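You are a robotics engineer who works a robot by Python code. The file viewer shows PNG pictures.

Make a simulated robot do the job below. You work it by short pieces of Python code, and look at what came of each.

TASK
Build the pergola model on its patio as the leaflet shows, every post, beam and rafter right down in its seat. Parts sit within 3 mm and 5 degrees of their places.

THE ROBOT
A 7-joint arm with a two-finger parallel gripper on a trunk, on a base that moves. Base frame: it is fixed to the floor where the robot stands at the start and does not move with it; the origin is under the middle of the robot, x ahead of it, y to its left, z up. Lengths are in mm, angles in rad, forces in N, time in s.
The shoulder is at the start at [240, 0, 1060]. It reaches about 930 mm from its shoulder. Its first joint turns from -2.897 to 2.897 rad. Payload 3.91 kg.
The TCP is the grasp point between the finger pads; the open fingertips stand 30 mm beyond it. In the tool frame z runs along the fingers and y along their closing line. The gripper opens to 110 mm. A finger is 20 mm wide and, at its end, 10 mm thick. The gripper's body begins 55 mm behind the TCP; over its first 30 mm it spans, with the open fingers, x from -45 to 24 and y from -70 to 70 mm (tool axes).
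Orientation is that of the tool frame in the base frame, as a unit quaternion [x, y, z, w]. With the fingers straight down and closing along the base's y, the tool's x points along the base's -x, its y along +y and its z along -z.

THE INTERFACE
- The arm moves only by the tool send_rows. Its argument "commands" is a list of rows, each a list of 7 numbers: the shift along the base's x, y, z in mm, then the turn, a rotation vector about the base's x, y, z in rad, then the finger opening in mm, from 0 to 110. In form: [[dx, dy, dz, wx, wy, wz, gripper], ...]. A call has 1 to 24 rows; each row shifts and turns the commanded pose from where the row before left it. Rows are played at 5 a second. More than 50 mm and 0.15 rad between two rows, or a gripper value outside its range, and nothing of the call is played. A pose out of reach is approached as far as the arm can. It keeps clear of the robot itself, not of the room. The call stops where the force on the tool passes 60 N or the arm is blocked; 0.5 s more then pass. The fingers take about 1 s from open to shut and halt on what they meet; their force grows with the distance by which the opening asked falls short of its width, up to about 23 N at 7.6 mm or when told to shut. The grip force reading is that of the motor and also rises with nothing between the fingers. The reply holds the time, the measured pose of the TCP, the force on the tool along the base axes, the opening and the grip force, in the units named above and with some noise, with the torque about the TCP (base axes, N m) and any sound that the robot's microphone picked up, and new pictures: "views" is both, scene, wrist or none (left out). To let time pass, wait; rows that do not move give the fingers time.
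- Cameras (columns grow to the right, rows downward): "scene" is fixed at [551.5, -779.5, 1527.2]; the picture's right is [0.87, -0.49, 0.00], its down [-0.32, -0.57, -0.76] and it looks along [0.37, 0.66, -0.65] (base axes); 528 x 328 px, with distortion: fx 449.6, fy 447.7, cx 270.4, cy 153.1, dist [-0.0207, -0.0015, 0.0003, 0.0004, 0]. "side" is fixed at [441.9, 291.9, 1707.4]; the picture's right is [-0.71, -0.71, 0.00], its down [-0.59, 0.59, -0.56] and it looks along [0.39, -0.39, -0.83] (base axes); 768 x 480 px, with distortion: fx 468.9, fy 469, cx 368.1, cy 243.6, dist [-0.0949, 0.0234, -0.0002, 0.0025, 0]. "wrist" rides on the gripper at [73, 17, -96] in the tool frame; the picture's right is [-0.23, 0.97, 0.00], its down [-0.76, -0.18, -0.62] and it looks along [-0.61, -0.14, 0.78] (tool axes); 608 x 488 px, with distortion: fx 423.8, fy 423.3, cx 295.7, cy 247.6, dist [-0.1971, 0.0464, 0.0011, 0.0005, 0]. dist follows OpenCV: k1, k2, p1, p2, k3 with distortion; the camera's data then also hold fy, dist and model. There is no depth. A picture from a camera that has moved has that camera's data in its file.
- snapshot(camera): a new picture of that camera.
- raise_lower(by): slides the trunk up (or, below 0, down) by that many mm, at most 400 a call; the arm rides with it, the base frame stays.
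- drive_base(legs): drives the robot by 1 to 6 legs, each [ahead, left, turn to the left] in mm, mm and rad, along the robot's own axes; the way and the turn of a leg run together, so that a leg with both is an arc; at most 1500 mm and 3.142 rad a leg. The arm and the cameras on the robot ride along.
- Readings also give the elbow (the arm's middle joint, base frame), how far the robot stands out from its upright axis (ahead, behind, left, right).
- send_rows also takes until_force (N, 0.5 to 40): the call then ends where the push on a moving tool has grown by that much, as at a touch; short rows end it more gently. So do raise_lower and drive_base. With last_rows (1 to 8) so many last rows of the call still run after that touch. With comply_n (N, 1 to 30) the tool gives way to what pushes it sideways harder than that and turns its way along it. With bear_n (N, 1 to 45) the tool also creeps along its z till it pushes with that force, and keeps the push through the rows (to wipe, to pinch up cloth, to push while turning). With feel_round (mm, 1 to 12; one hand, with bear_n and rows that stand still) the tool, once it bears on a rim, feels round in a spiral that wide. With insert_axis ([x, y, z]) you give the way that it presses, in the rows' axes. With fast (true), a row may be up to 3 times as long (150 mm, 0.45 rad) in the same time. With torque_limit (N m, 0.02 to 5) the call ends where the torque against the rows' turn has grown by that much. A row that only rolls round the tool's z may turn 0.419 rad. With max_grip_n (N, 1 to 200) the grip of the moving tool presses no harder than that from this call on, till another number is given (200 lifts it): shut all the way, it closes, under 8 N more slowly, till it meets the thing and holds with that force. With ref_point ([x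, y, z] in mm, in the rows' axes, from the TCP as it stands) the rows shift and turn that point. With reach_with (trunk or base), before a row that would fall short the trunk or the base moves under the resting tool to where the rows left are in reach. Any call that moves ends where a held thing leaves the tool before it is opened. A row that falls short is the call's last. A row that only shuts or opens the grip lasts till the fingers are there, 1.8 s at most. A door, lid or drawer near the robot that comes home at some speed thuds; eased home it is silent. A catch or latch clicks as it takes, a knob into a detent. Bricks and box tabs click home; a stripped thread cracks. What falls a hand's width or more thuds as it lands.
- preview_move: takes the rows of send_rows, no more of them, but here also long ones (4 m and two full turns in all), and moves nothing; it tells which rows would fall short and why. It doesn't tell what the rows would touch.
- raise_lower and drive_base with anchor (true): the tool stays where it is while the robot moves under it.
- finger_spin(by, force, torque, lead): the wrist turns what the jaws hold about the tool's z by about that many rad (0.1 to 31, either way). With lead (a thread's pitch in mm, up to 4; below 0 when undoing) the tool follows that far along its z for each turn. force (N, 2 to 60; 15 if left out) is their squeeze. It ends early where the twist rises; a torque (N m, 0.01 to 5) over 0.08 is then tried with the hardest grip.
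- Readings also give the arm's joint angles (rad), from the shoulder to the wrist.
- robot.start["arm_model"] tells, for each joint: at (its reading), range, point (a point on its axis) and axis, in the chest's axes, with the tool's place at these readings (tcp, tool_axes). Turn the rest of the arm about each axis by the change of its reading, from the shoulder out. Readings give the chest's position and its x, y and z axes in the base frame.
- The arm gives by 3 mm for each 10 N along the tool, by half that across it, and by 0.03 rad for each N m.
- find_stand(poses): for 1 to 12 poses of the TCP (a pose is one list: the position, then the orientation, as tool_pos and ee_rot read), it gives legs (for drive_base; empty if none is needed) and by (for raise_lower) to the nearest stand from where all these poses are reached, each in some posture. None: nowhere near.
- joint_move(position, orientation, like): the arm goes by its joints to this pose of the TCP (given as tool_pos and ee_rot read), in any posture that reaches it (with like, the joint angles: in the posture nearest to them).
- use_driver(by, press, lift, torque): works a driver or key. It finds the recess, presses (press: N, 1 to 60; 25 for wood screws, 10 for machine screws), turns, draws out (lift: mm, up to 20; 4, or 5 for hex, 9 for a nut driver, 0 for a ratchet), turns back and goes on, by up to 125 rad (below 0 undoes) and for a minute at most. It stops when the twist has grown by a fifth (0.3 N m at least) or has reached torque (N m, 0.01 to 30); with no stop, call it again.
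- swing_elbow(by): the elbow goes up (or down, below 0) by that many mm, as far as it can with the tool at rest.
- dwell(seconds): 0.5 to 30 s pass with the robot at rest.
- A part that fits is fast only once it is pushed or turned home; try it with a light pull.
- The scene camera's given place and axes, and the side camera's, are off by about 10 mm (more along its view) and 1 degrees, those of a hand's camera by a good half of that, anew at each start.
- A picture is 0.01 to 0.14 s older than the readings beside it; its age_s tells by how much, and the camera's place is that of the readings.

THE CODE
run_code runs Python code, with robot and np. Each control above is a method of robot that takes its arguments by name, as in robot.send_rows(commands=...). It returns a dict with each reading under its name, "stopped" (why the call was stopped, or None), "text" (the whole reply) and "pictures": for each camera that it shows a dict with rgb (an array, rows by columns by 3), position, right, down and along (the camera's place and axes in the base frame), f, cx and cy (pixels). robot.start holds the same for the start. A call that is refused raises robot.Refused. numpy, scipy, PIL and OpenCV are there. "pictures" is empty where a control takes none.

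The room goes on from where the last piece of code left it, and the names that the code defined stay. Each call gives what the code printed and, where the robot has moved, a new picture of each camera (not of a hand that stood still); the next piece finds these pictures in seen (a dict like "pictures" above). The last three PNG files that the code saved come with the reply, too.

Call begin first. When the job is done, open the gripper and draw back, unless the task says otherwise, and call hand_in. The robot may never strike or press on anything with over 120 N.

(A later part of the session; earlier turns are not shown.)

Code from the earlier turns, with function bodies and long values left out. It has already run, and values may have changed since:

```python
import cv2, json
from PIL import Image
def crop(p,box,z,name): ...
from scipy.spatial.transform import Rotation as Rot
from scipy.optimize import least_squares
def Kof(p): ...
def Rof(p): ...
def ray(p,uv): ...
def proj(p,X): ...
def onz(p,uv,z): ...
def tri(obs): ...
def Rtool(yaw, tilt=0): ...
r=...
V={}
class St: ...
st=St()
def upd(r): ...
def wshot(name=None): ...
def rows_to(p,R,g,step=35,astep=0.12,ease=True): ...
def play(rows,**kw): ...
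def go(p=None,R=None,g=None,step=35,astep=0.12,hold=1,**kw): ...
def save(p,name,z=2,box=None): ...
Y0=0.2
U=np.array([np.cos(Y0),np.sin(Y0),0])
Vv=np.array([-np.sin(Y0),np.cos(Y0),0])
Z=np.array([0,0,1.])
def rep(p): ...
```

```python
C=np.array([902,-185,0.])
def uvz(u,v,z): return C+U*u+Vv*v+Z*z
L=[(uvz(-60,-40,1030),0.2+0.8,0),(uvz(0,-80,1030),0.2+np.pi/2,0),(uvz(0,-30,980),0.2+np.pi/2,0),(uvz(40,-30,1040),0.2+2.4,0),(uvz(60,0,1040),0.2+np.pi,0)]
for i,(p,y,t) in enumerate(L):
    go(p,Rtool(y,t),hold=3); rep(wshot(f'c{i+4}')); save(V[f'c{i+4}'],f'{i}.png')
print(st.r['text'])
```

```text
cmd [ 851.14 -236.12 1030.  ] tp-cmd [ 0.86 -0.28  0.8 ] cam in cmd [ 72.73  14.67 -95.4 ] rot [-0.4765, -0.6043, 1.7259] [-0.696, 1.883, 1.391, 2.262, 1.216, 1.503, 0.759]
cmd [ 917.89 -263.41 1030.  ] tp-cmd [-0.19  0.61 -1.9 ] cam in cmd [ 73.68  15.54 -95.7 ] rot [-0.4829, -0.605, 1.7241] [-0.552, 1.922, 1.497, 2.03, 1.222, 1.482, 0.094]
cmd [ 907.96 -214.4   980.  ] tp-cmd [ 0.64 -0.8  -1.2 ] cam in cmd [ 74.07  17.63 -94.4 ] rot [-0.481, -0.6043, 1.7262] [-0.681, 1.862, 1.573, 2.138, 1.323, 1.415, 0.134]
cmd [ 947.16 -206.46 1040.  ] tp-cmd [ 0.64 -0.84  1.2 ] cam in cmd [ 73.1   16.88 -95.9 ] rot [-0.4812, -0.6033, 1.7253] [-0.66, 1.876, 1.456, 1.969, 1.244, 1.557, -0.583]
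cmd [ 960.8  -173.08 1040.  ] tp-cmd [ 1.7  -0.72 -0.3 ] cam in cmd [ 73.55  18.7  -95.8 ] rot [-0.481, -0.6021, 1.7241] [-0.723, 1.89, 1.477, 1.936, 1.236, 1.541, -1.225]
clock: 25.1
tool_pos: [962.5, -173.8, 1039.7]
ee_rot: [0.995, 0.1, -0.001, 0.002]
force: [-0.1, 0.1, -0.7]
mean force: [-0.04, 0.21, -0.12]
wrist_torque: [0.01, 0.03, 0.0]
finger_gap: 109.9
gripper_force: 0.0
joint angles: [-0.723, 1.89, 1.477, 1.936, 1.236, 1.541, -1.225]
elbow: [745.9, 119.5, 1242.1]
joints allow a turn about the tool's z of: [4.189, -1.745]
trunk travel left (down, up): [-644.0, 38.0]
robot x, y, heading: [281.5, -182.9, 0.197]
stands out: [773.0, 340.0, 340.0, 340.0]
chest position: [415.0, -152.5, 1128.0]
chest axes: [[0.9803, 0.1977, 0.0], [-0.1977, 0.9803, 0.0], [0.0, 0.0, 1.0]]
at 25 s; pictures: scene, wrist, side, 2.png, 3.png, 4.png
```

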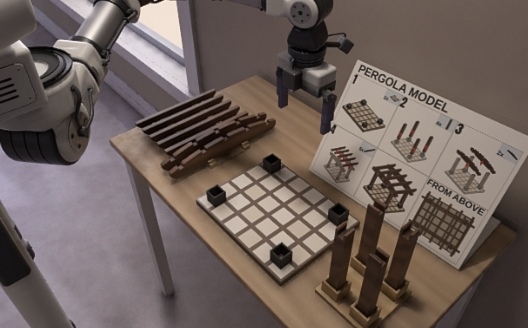

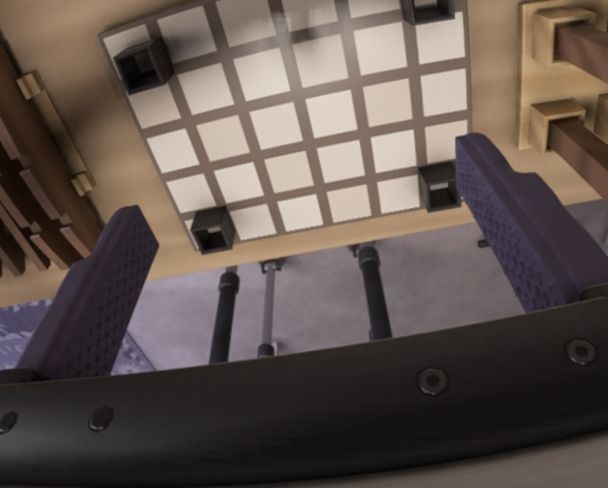

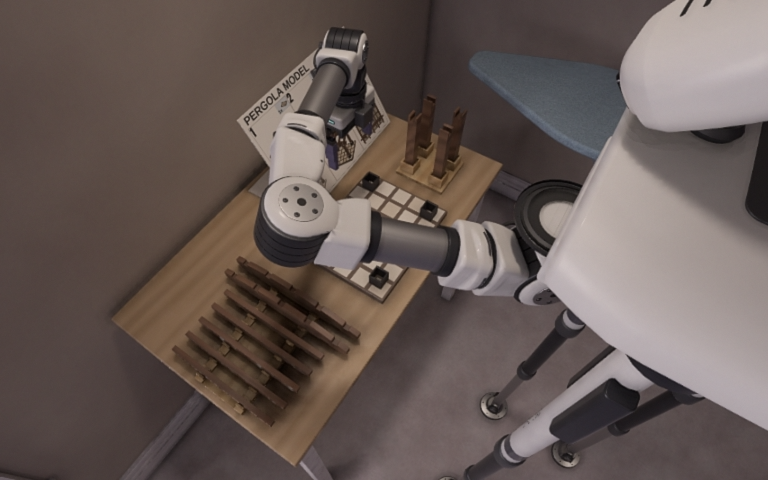

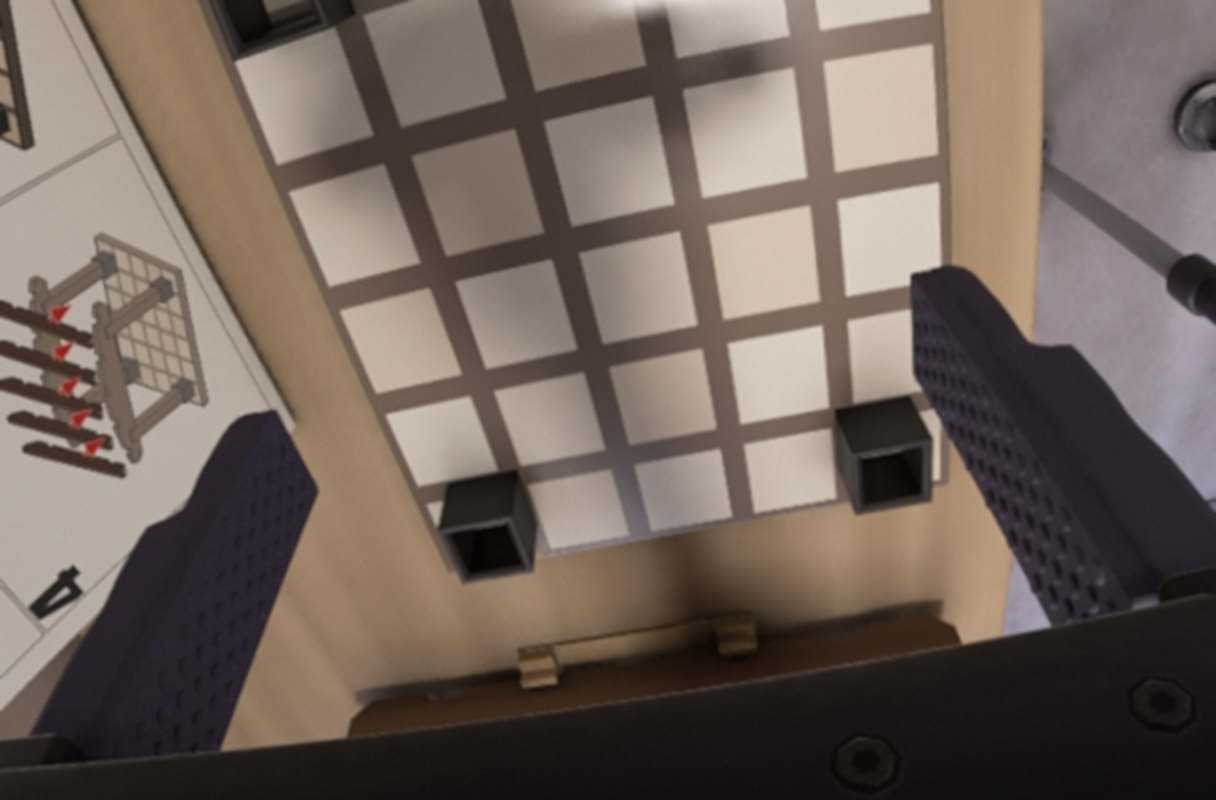

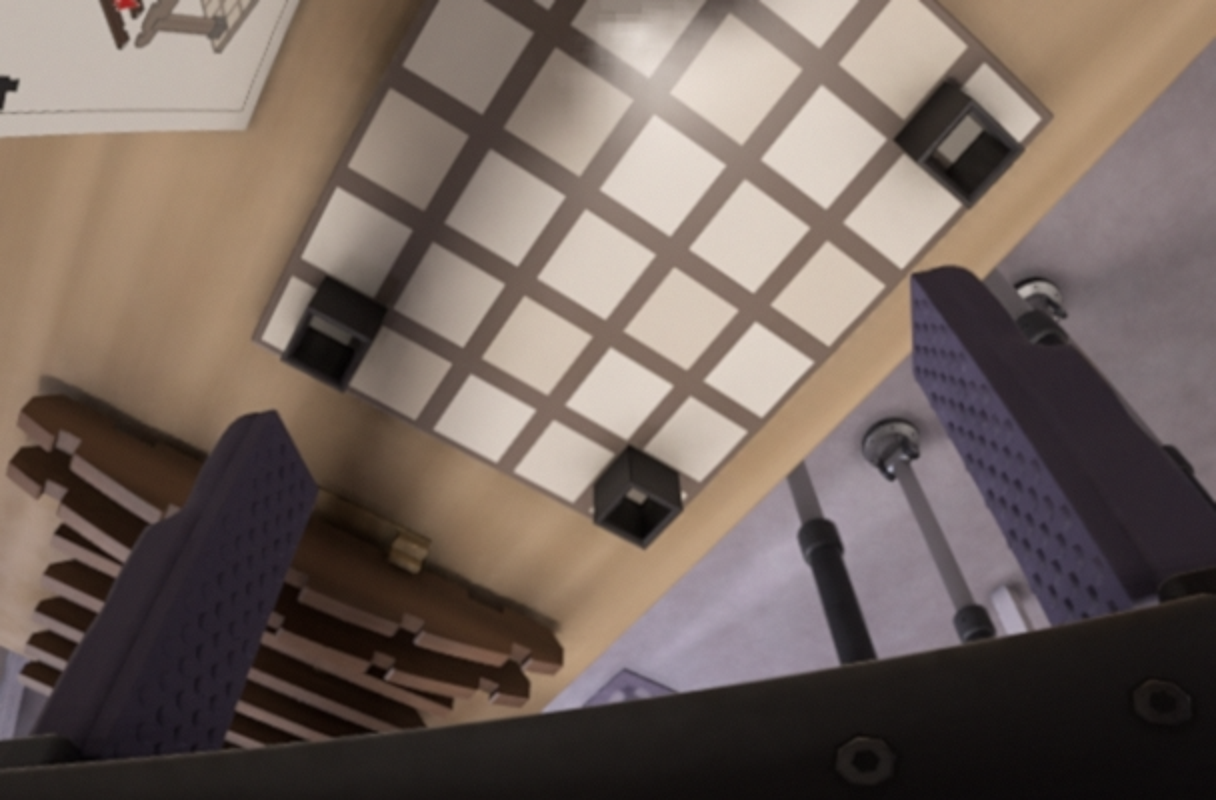

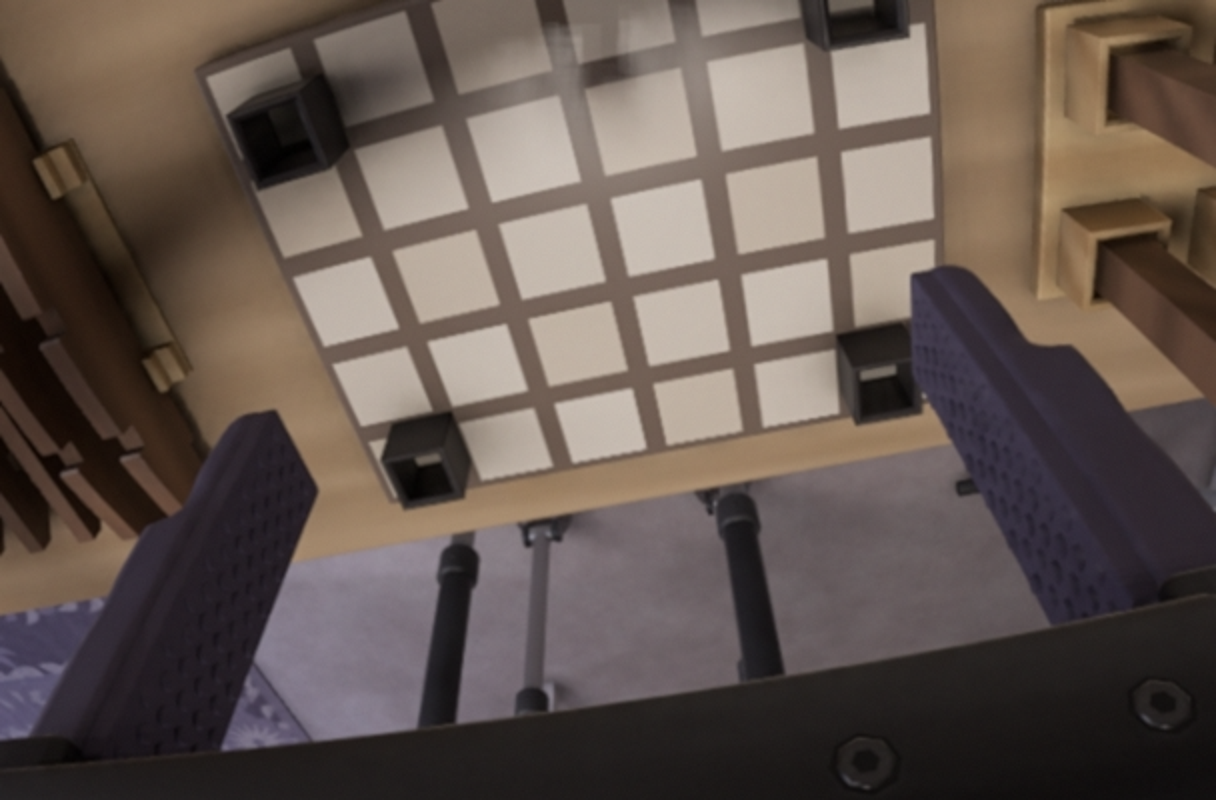

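```python
from scipy.ndimage import map_coordinates, gaussian_filter
h=lambda a:(a[0]/2-0.25,a[1]/2-0.25)
print(tri([(V['c1'],h((408,213))),(V['c8'],h((832,331))),(V['c2'],h((351,262)))]))
print(tri([(V['c1'],h((515,265))),(V['c8'],h((742,272))),(V['c2'],h((492,330)))]))
print(tri([(V['c1'],h((851,379))),(V['c8'],h((367,146))),(V['c2'],h((923,470)))]))
print(tri([(V['c1'],h((768,327))),(V['c8'],h((467,207))),(V['c2'],h((822,407)))]))
for n in ['c1']:
  for a in [(408,213),(492,191),(515,265),(434,286),(768,327),(845,313),(851,379),(776,392)]:
    X=onz(V[n],h(a),760)-C; print(X@U,X@Vv)
```

```text
(array([ 850.93, -283.7 ,  782.81]), [1.2, 1.6, 0.4])
(array([ 879.88, -238.79,  780.14]), [1.9, 2.0, 0.4])
(array([943.29, -75.93, 783.01]), [3.3, 5.2, 2.0])
(array([ 914.27, -118.89,  781.4 ]), [1.4, 1.4, 0.4])
-63.10451430229374 -92.07409037231457
-63.32841075952011 -50.323752223660975
-24.78691344525296 -50.14643083930892
-23.889855377856826 -92.27582471116257
36.85791793898876 66.19274870263482
37.14807941303047 106.2744827308372
77.5183510607275 107.0897878522154
76.8839708935554 66.06424284674443
at 25 s; pictures: none, as the robot has not moved
```

```python
def gray(p,sig=0.7):
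    if 'g' not in p: p['g']=gaussian_filter(p['rgb'].astype(float).mean(2),sig)
    return p['g']
# finger/body mask for open fingers
MASK=np.ones((488,608),np.uint8)
cv2.fillPoly(MASK,[np.array([(0,360),(15,360),(70,255),(115,200),(142,198),(166,245),(118,372),(300,348),(520,308),(450,190),(450,130),(485,126),(520,165),(545,166),(608,262),(608,488),(0,488)])],0)
def edge_meas(p,A,B,n=5,w=4,pol=0,lo=0.2,hi=0.8,minmag=3,img=None,mask=None):
    # A,B 3D; returns list of (t, image point, normal, mag)
    g=gray(p) if img is None else img
    ts=np.linspace(lo,hi,n); X=A+np.outer(ts,B-A); q=proj(p,X); q2=proj(p,X+(B-A)*1e-3)
    d=q2-q; d/=np.linalg.norm(d,axis=1)[:,None]; out=[]
    ss=np.arange(-w,w+.01,0.25)
    for t,a,dd in zip(ts,q,d):
        nn=np.array([-dd[1],dd[0]])
        if not(w+2<a[0]<g.shape[1]-w-3 and w+2<a[1]<g.shape[0]-w-3): continue
        if mask is not None and not mask[int(a[1]),int(a[0])]: continue
        pr=0
        for k in(-1,0,1):
            pts=a+dd*k+np.outer(ss,nn); pr=pr+map_coordinates(g,[pts[:,1],pts[:,0]],order=1)/3
        gr=np.gradient(gaussian_filter(pr,2))*4; gr=gr*pol if pol else np.abs(gr)
        k=np.argmax(gr)
        if k<2 or k>len(ss)-3 or gr[k]<minmag: continue
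        off=0.5*(gr[k-1]-gr[k+1])/(gr[k-1]-2*gr[k]+gr[k+1]-1e-12)
        out.append((t,a+nn*(ss[k]+off*.25),nn,gr[k]))
    return out
def setpose(p,pos,Rm):
    q=dict(p); q['position']=np.array(pos); q['right'],q['down'],q['along']=Rm[:,0],Rm[:,1],Rm[:,2]; return q
# patio params: cx,cy,z,yaw,pitch_u,pitch_v,tile_u,tile_v
def tile_edges():
    E=[]
    for i in range(5):
        for j in range(6):
            if i in(0,4) and j in(0,5): continue
            cs=[(-1,-1),(1,-1),(1,1),(-1,1)]
            for k in range(4): E.append((i-2,j-2.5,cs[k],cs[(k+1)%4]))
    return E
TE=tile_edges()
def tpt(pp,i,j,a,b):
    u=i*pp[4]+a*pp[6]/2; v=j*pp[5]+b*pp[7]/2; c,s_=np.cos(pp[3]),np.sin(pp[3])
    return np.stack([pp[0]+c*u-s_*v,pp[1]+s_*u+c*v,pp[2]+0*u],-1)
def tile_obs(p,pp,w=4,mask=MASK):
    O=[]
    for i,j,a,b in TE:
        for t,q,nn,m in edge_meas(p,tpt(pp,i,j,*a),tpt(pp,i,j,*b),n=4,w=w,pol=-1,minmag=4,mask=mask):
            O.append([i,j,a[0]+t*(b[0]-a[0]),a[1]+t*(b[1]-a[1]),*q,*nn])
    return np.array(O)
def tile_res(p,pp,O): return ((proj(p,tpt(pp,*O[:,:4].T))-O[:,4:6])*O[:,6:8]).sum(1)
def perturb(p,x): return setpose(p,p['position']+x[:3],Rot.from_rotvec(x[3:6]).as_matrix()@Rof(p).T)
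pts=np.array([onz(V['c1'],h(a),775) for a in [(408,213),(492,191),(515,265),(434,286),(768,327),(845,313),(851,379),(776,392)]])
idx=np.array([(-1,-1.5,-1,-1),(-1,-1.5,-1,1),(-1,-1.5,1,1),(-1,-1.5,1,-1),(1,1.5,-1,-1),(1,1.5,-1,1),(1,1.5,1,1),(1,1.5,1,-1)],float)
pp=least_squares(lambda pp:(tpt(pp,*idx.T)-pts).ravel(),[900,-185,775,.2,48,50,38,40]).x; print(pp)
OB={};FP={}
names=[f'c{i}' for i in range(9)]
for n in names:
    p=V[n]
    for w in(10,8,5,3,3):
        O=tile_obs(p,pp,w)
        x=least_squares(lambda x:np.r_[tile_res(perturb(p,x),pp,O),x[:3]*.05,x[3:]*20],np.zeros(6),loss='soft_l1',f_scale=0.5,x_scale=[1,1,1,.003,.003,.003]).x; p=perturb(p,x)
    e=tile_res(p,pp,O); OB[n]=O[np.abs(e)<1.2];FP[n]=p
    print(n,len(O),len(OB[n]),np.median(np.abs(e)),p['position']-V[n]['position'])
```

```text
[ 899.93 -177.06  775.      0.2    48.68   50.41   38.     39.65]
c0 375 371 0.1750879430720318 [-4.41 -1.6  -1.19]
c1 394 394 0.17803211232432428 [-2.25  0.57 -3.3 ]
c2 365 365 0.19800794725585102 [-0.83  1.83 -2.49]
c3 367 367 0.1649766758941323 [-1.41  1.06 -1.15]
c4 383 383 0.17357367991687828 [-2.66  1.31 -1.18]
c5 377 375 0.16278977131631073 [ 1.57  2.   -0.35]
c6 325 325 0.17660489263046655 [2.16 1.55 0.27]
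c7 360 360 0.1761099032818434 [ 6.54  1.14 -0.93]
c8 386 384 0.16734445475376336 [ 8.88  4.   -2.65]
at 25 s; pictures: none, as the robot has not moved
```

```python
HE_R0=Rot.from_rotvec(np.mean([(Rot.from_quat(V[n]['cq']).inv()*Rot.from_matrix(Rof(V[n]).T)).as_rotvec() for n in names],0)); HE_t0=np.array([73,17,-96.])
def toolpose(p,src):
    if src=='cmd': return p['cp'],Rot.from_quat(p['cq'])
    if src=='tp': return p['tp'],Rot.from_quat(p['tq'])
    R=Rot.from_matrix(Rof(p).T)*HE_R0.inv(); t=p['position']-R.apply(HE_t0)
    if src=='cam': return t,R
    if src=='avg': return (t+p['tp'])/2, Rot.from_quat([R.as_quat(),p['tq']]).mean()
def camof(p,t,R,he,dx=np.zeros(6)):
    R=Rot.from_rotvec(dx[3:])*R
    return setpose(p,t+dx[:3]+R.apply(HE_t0+he[:3]),(R*Rot.from_rotvec(he[3:])*HE_R0).as_matrix())
def bundle(src,sp=0.7,sr=0.002):
    TP={n:toolpose(V[n],src) for n in names}
    def f(x):
        he=x[:6];q=x[6:14];o=[]
        for k,n in enumerate(names):
            dx=x[14+6*k:20+6*k]
            o+= [tile_res(camof(V[n],*TP[n],he,dx),q,OB[n][::2])/0.4,dx[:3]/sp,dx[3:]/sr]
        o+=[he[:3]/5,he[3:]/0.012]
        return np.concatenate(o)
    x0=np.r_[np.zeros(6),pp,np.zeros(6*len(names))]
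    r=least_squares(f,x0,x_scale='jac'); x=r.x; D=x[14:].reshape(-1,6)
    sd=np.sqrt(np.diag(np.linalg.inv(r.jac.T@r.jac)))
    print(src,'cost',r.cost,'he',x[:3],np.round(x[3:6],4).tolist(),'\n patio',np.round(x[6:14],3).tolist(),'rms',np.sqrt((D[:,:3]**2).mean(0)),np.sqrt((D[:,3:]**2).mean(0))*1e3,'\n sd',sd[:14]); return x
BX={src:bundle(src) for src in('cmd','tp','cam','avg')}
print(BX['cmd'][14:].reshape(-1,6)*[1,1,1,1e3,1e3,1e3])
```

```text
cmd cost 74.55309985769628 he [1.04 1.28 3.46] [0.0031, 0.0008, 0.0061] 
 patio [896.841, -178.625, 777.509, 0.196, 47.87, 49.869, 37.803, 39.475] rms [0.46 0.66 0.37] [1.32 0.87 0.86] 
 sd [0.64 0.85 2.96 0.   0.   0.01 0.31 0.3  2.84 0.01 0.18 0.18 0.14 0.15]
tp cost 72.83067159219186 he [0.99 0.89 3.03] [0.0041, 0.0019, 0.0009] 
 patio [897.147, -179.159, 777.281, 0.2, 47.947, 49.952, 37.864, 39.542] rms [0.46 0.43 0.63] [0.73 0.66 0.99] 
 sd [0.64 0.85 2.96 0.   0.   0.01 0.31 0.3  2.84 0.01 0.18 0.18 0.14 0.15]
cam cost 71.73981299006896 he [ 1.98  1.16 -1.54] [0.0033, 0.0011, 0.0034] 
 patio [897.096, -179.062, 778.785, 0.199, 48.315, 50.34, 38.155, 39.849] rms [0.46 0.5  0.46] [0.5  0.91 0.88] 
 sd [0.64 0.86 2.96 0.   0.   0.01 0.31 0.3  2.84 0.01 0.18 0.18 0.14 0.15]
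avg cost 66.58172553064448 he [1.49 1.02 0.72] [0.0037, 0.0015, 0.0022] 
 patio [897.123, -179.11, 778.063, 0.199, 48.131, 50.146, 38.009, 39.695] rms [0.24 0.35 0.31] [0.3  0.74 0.74] 
 sd [0.64 0.85 2.96 0.   0.   0.01 0.31 0.3  2.84 0.01 0.18 0.18 0.14 0.15]
[[-0.18 -0.04  0.04 -0.4   0.82  1.49]
 [-0.07  0.46  0.35  0.91  0.1   0.15]
 [-0.66 -0.92  0.35 -0.89  1.96  0.07]
 [-0.37  0.38 -0.32  1.43 -0.86 -0.97]
 [ 0.91 -0.31  0.11 -2.52 -1.03 -0.73]
 [ 0.33  1.45 -0.68  1.45 -0.04 -0.43]
 [-0.43 -0.04 -0.43  0.53  0.13 -1.33]
 [ 0.   -0.3   0.2   0.75  0.01  0.27]
 [ 0.46 -0.68  0.38 -1.58  0.7   0.95]]
at 25 s; pictures: none, as the robot has not moved
```

```python
x=BX['avg']; HE=x[:6].copy(); PP=x[6:14].copy()
def cam(p): return camof(p,*toolpose(p,'avg'),HE)
CV={n:camof(V[n],*toolpose(V[n],'avg'),HE,x[14+6*k:20+6*k]) for k,n in enumerate(names)}
Y0=PP[3]; C=np.array([PP[0],PP[1],0]); U=np.array([np.cos(Y0),np.sin(Y0),0]);Vv=np.array([-np.sin(Y0),np.cos(Y0),0])
def touv(X): X=np.array(X)-C; return np.stack([X@U,X@Vv,X[...,2]],-1)
def fromuv(a): a=np.array(a,float); return C+a[...,0:1]*U+a[...,1:2]*Vv+a[...,2:3]*Z
def rectify(p,o,ex,ey,xr,yr,sc=8,grid=10,gamma=1.0,gain=1):
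    xs=np.arange(xr[0],xr[1],np.sign(xr[1]-xr[0])/sc); ys=np.arange(yr[0],yr[1],np.sign(yr[1]-yr[0])/sc)
    X=o+xs[None,:,None]*ex+ys[:,None,None]*ey
    Xc=(X.reshape(-1,3)-p['position'])@Rof(p).T; a=Xc[:,0]/Xc[:,2]; b=Xc[:,1]/Xc[:,2]; r2=a*a+b*b; k1,k2,p1,p2,_=p['dist']
    f=1+k1*r2+k2*r2*r2
    mx=(p['f']*(a*f+2*p1*a*b+p2*(r2+2*a*a))+p['cx']).reshape(len(ys),-1); my=(p['fy']*(b*f+p1*(r2+2*b*b)+2*p2*a*b)+p['cy']).reshape(len(ys),-1)
    im=cv2.remap(p['rgb'],mx.astype('f'),my.astype('f'),cv2.INTER_CUBIC)
    im=np.clip(255*(gain*im/255.)**gamma,0,255).astype(np.uint8)
    if grid:
        for v in range(int(np.ceil(min(xr)/grid))*grid,int(max(xr))+1,grid):
            c=int(round(abs(v-xr[0])*sc)); cv2.line(im,(c,0),(c,8),(255,255,0),1); cv2.putText(im,str(v),(c-10,20),0,0.35,(255,255,0),1)
            for w in range(int(np.ceil(min(yr)/grid))*grid,int(max(yr))+1,grid):
                cv2.circle(im,(c,int(round(abs(w-yr[0])*sc))),1,(0,255,255),-1)
        for v in range(int(np.ceil(min(yr)/grid))*grid,int(max(yr))+1,grid):
            c=int(round(abs(v-yr[0])*sc)); cv2.line(im,(0,c),(8,c),(255,255,0),1); cv2.putText(im,str(v),(10,c+4),0,0.35,(255,255,0),1)
    return im
def top(p,u,v,z,ru,rv=None,**k):
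    rv=rv or ru
    return rectify(p,C+Z*z,Vv,U,(v+rv,v-rv),(u+ru,u-ru),**k)
def sheet(ims,nc,name):
    H=max(i.shape[0] for i in ims);W=max(i.shape[1] for i in ims); nr=-(-len(ims)//nc)
    o=np.zeros((nr*(H+4),nc*(W+4),3),np.uint8)
    for k,i in enumerate(ims): o[k//nc*(H+4):k//nc*(H+4)+i.shape[0],k%nc*(W+4):k%nc*(W+4)+i.shape[1]]=i
    Image.fromarray(o).save(name)
print(touv(tri([(CV['c1'],h((318,249))),(CV['c2'],h((232,317))),(CV['c3'],h((247,226))),(CV['c8'],h((905,356)))][:3])[0]))
ims=[top(CV[n],u,v,806,28,sc=6,gamma=0.5) for u,v,ns in[(-85,-118,['c1','c2','c3','c8']),(85,-118,['c1','c2','c3','c5']),(-85,118,['c1','c2','c6','c7']),(85,118,['c1','c6','c7','c8'])] for n in ns]
sheet(ims,4,'a.png')
```

```text
[ -68.84 -129.65  805.4 ]
at 25 s; pictures: a.png
```

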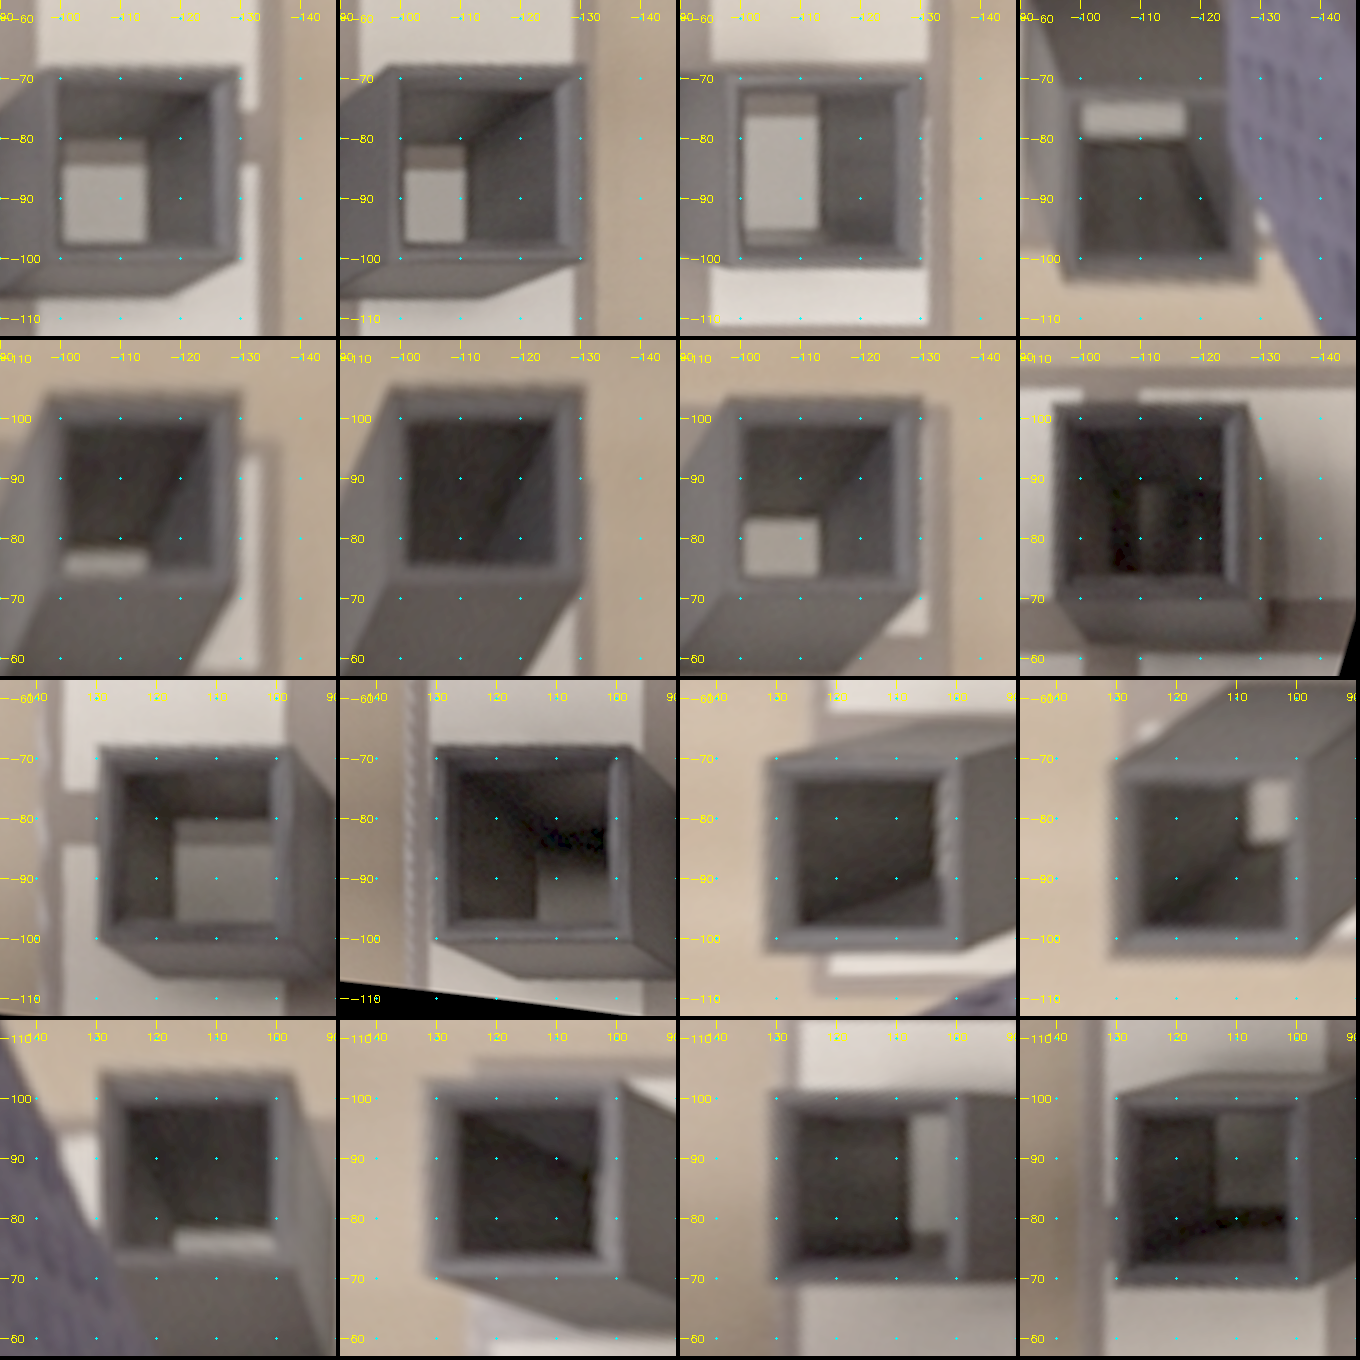

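```python
def box_edges(c,yaw,sx,sy,z0,z1,campos):
    # silhouette edges of upright box as param tuples ((a,b,k),(a,b,k))
    ex=np.array([np.cos(yaw),np.sin(yaw),0]);ey=np.array([-np.sin(yaw),np.cos(yaw),0]); d=campos-np.array([c[0],c[1],0])
    cs=[(1,-1),(1,1),(-1,1),(-1,-1)]; vis=[d@ex>sx/2,d@ey>sy/2,-d@ex>sx/2,-d@ey>sy/2]; E=[]
    for k in range(4):
        a,b=cs[k],cs[(k+1)%4]
        E.append(((*a,0),(*b,0)) if vis[k] else ((*a,1),(*b,1)))
        if vis[k]!=vis[(k+1)%4]: E.append(((*b,0),(*b,1)))
    return E
def bpt(c,yaw,sx,sy,z0,z1,abk):
    abk=np.array(abk,float); a,b,k=abk[...,0]*sx/2,abk[...,1]*sy/2,abk[...,2]
    return np.stack([c[0]+np.cos(yaw)*a-np.sin(yaw)*b,c[1]+np.sin(yaw)*a+np.cos(yaw)*b,z0+k*(z1-z0)],-1)
sg=[(-1,-1),(1,-1),(-1,1),(1,1)]
xs=np.r_[np.array([(a*84.5,b*112.3) for a,b in sg]).ravel(),32,809.5]
for it in range(2):
    OO=[]
    for n in names:
        for k in range(4):
            c=uvz(xs[2*k],xs[2*k+1],0); args=(c,Y0,xs[8],xs[8],PP[2],xs[9]); o=[]
            for a,b in box_edges(*args,CV[n]['position']):
                for t,q,nn,m in edge_meas(CV[n],bpt(*args,a),bpt(*args,b),n=5,w=3,minmag=12,mask=MASK):
                    o.append([*(np.array(a)+t*(np.array(b)-a)),*q,*nn])
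            if o: OO.append((n,k,np.array(o)))
    f=lambda xs:np.concatenate([((proj(CV[n],bpt(uvz(xs[2*k],xs[2*k+1],0),Y0,xs[8],xs[8],PP[2],xs[9],o[:,:3]))-o[:,3:5])*o[:,5:7]).sum(1) for n,k,o in OO])
    xs=least_squares(f,xs,loss='soft_l1',f_scale=.3).x; print(xs,np.median(np.abs(f(xs))))
SOCK=xs[:8].reshape(4,2)
for n,X in dict(a=(898,-424,950),b=(981,-408,950),c=(995,-478,950),d=(912,-494,950)).items(): print(touv(X))
go(uvz(0,0,1080),Rtool(Y0+np.pi/2)); go(uvz(-60,-120,1080),Rtool(Y0))
for i,(p,y,t) in enumerate([(uvz(-60,-230,1060),Y0,0),(uvz(-20,-280,1040),Y0,-0.2),(uvz(0,-160,1040),Y0-0.9,0)]):
    go(p,Rtool(y,t),hold=3); wshot(f'p{i}'); save(V[f'p{i}'],f'{i}.png')
print(st.r['text'])
```

```text
[ -85.13 -112.12   85.07 -112.08  -85.15  112.08   85.06  111.86   32.61  809.88] 0.2557162579723349
[ -85.11 -112.12   85.07 -112.06  -85.11  112.09   85.05  111.88   32.66  809.85] 0.2885171187567922
[ -47.67 -240.21  950.  ]
[  36.85 -240.97  950.  ]
[  36.71 -312.36  950.  ]
[ -47.82 -311.59  950.  ]
clock: 39.5
tool_pos: [930.3, -336.9, 1038.6]
ee_rot: [0.341, 0.94, 0.001, 0.001]
force: [0.8, 0.1, -0.4]
mean force: [-0.01, -0.18, 0.03]
wrist_torque: [0.01, 0.02, -0.01]
finger_gap: 109.9
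gripper_force: 0.0
joint angles: [-0.302, 1.686, 1.356, 1.897, 1.395, 1.737, 2.414]
elbow: [842.3, 9.4, 1180.6]
joints allow a turn about the tool's z of: [0.524, -5.585]
trunk travel left (down, up): [-644.0, 38.0]
robot x, y, heading: [281.5, -182.9, 0.197]
stands out: [673.0, 340.0, 340.0, 340.0]
chest position: [415.3, -153.3, 1130.4]
chest axes: [[0.9803, 0.1977, 0.0], [-0.1977, 0.9803, 0.0], [0.0, 0.0, 1.0]]
at 40 s; pictures: scene, wrist, side, 0.png, 1.png, 2.png
```

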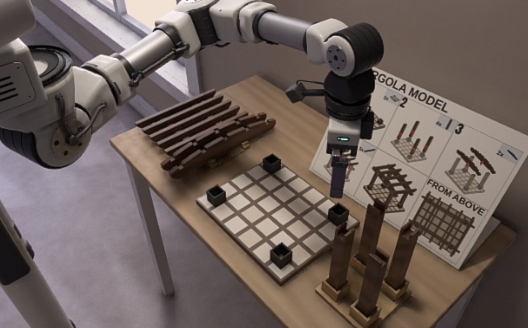

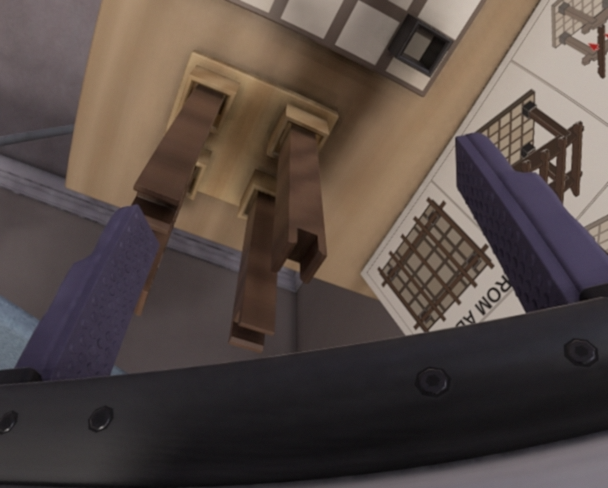

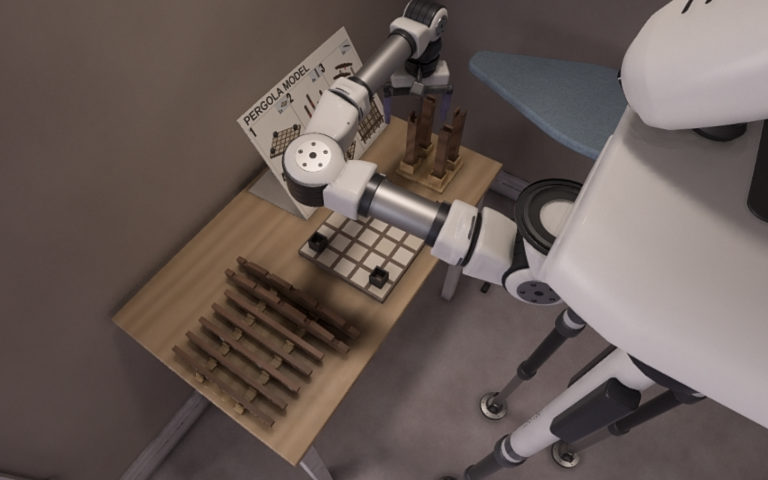

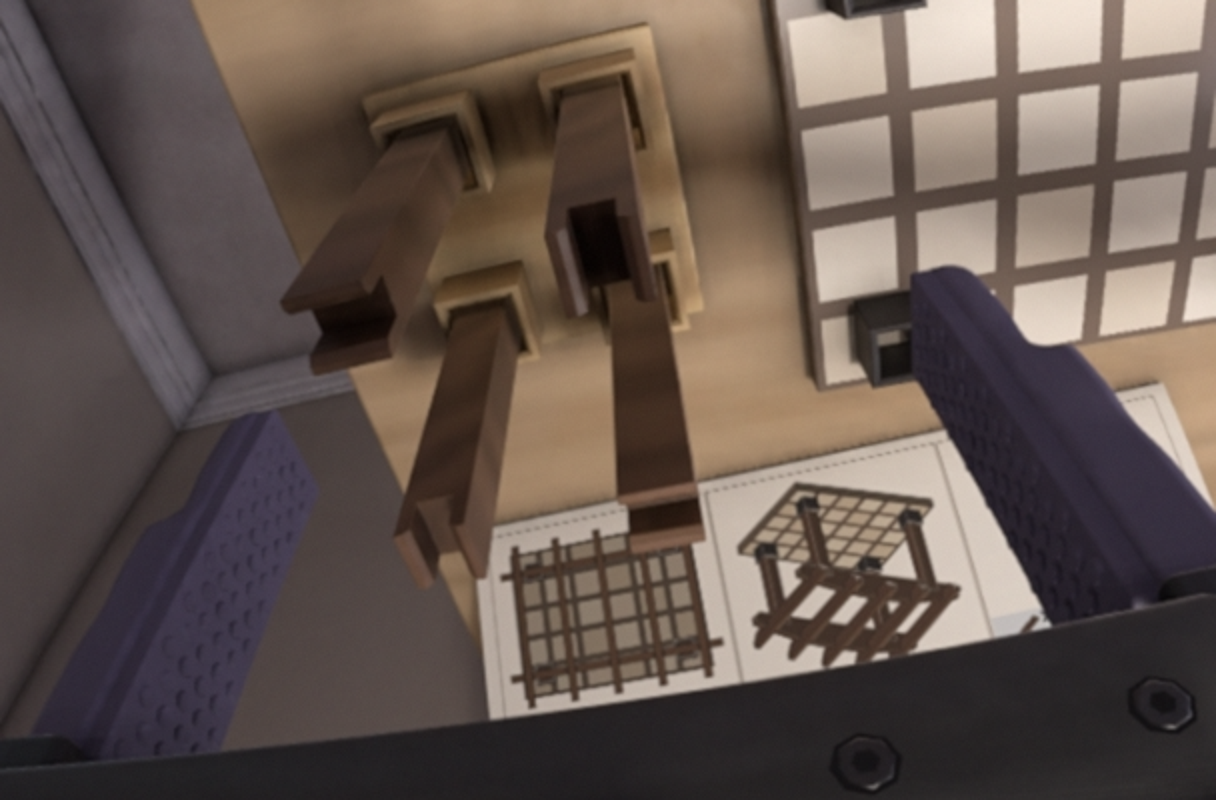

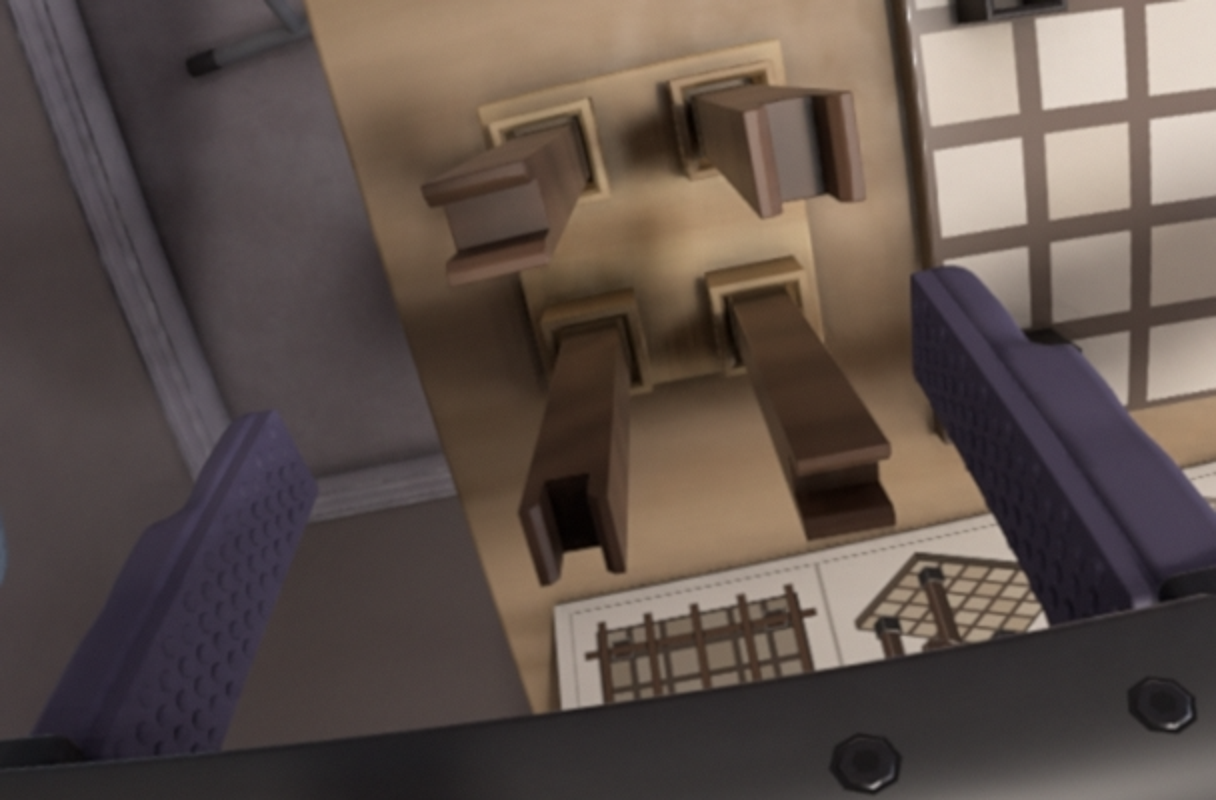

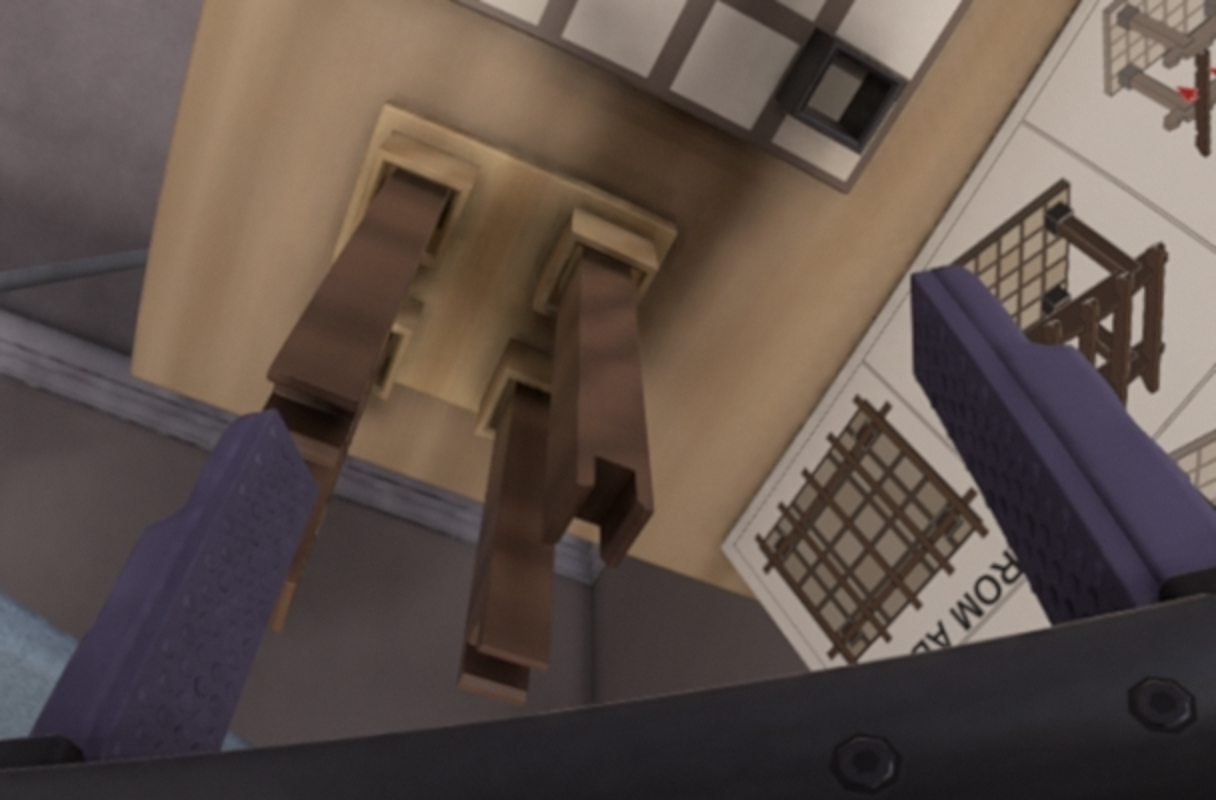

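```python
for n in('p0','p1','p2'): CV[n]=cam(V[n])
def T(*a):
    X,e=tri([(CV[a[i]],h(a[i+1])) for i in range(0,len(a),2)]); print(touv(X),e); return touv(X)
T('p0',(656,298),'p1',(864,199)); T('p0',(545,238),'p1',(758,106),'p2',(268,378))
T('p0',(282,305),'p1',(422,188)); T('p0',(311,375),'p1',(449,282))
T('p0',(704,541),'p1',(894,523),'p2',(652,515)); T('p0',(631,554),'p1',(808,535),'p2',(612,566))
T('p0',(394,540),'p1',(520,510),'p2',(459,686)); T('p0',(486,576),'p1',(626,570),'p2',(549,669))
go(uvz(-50,-100,1100),Rtool(Y0))
for i,(p,y,t) in enumerate([(uvz(70,-70,1060),Y0,0.15),(uvz(70,-200,1080),Y0,0.15)]):
    go(p,Rtool(y,t),hold=3); wshot(f'l{i}'); crop(np.ascontiguousarray(V[f'l{i}']['rgb'][::-1,::-1]),(0,100,608,488),2.5,f'{i}.png')
```

```text
[ -37.27 -217.87  952.71] [0.5, 0.5]
[ -59.69 -237.8   939.03] [7.1, 1.9, 5.5]
[ -60.6  -313.46  955.3 ] [0.8, 0.8]
[ -38.86 -313.75  956.06] [0.4, 0.4]
[  46.67 -218.55  955.07] [0.5, 0.8, 0.6]
[  46.   -241.47  954.76] [1.0, 1.0, 0.3]
[  24.28 -313.92  953.76] [0.8, 1.2, 0.5]
[  46.96 -290.5   954.38] [0.7, 0.8, 1.2]
at 46 s; pictures: scene, wrist, side, 0.png, 1.png
```

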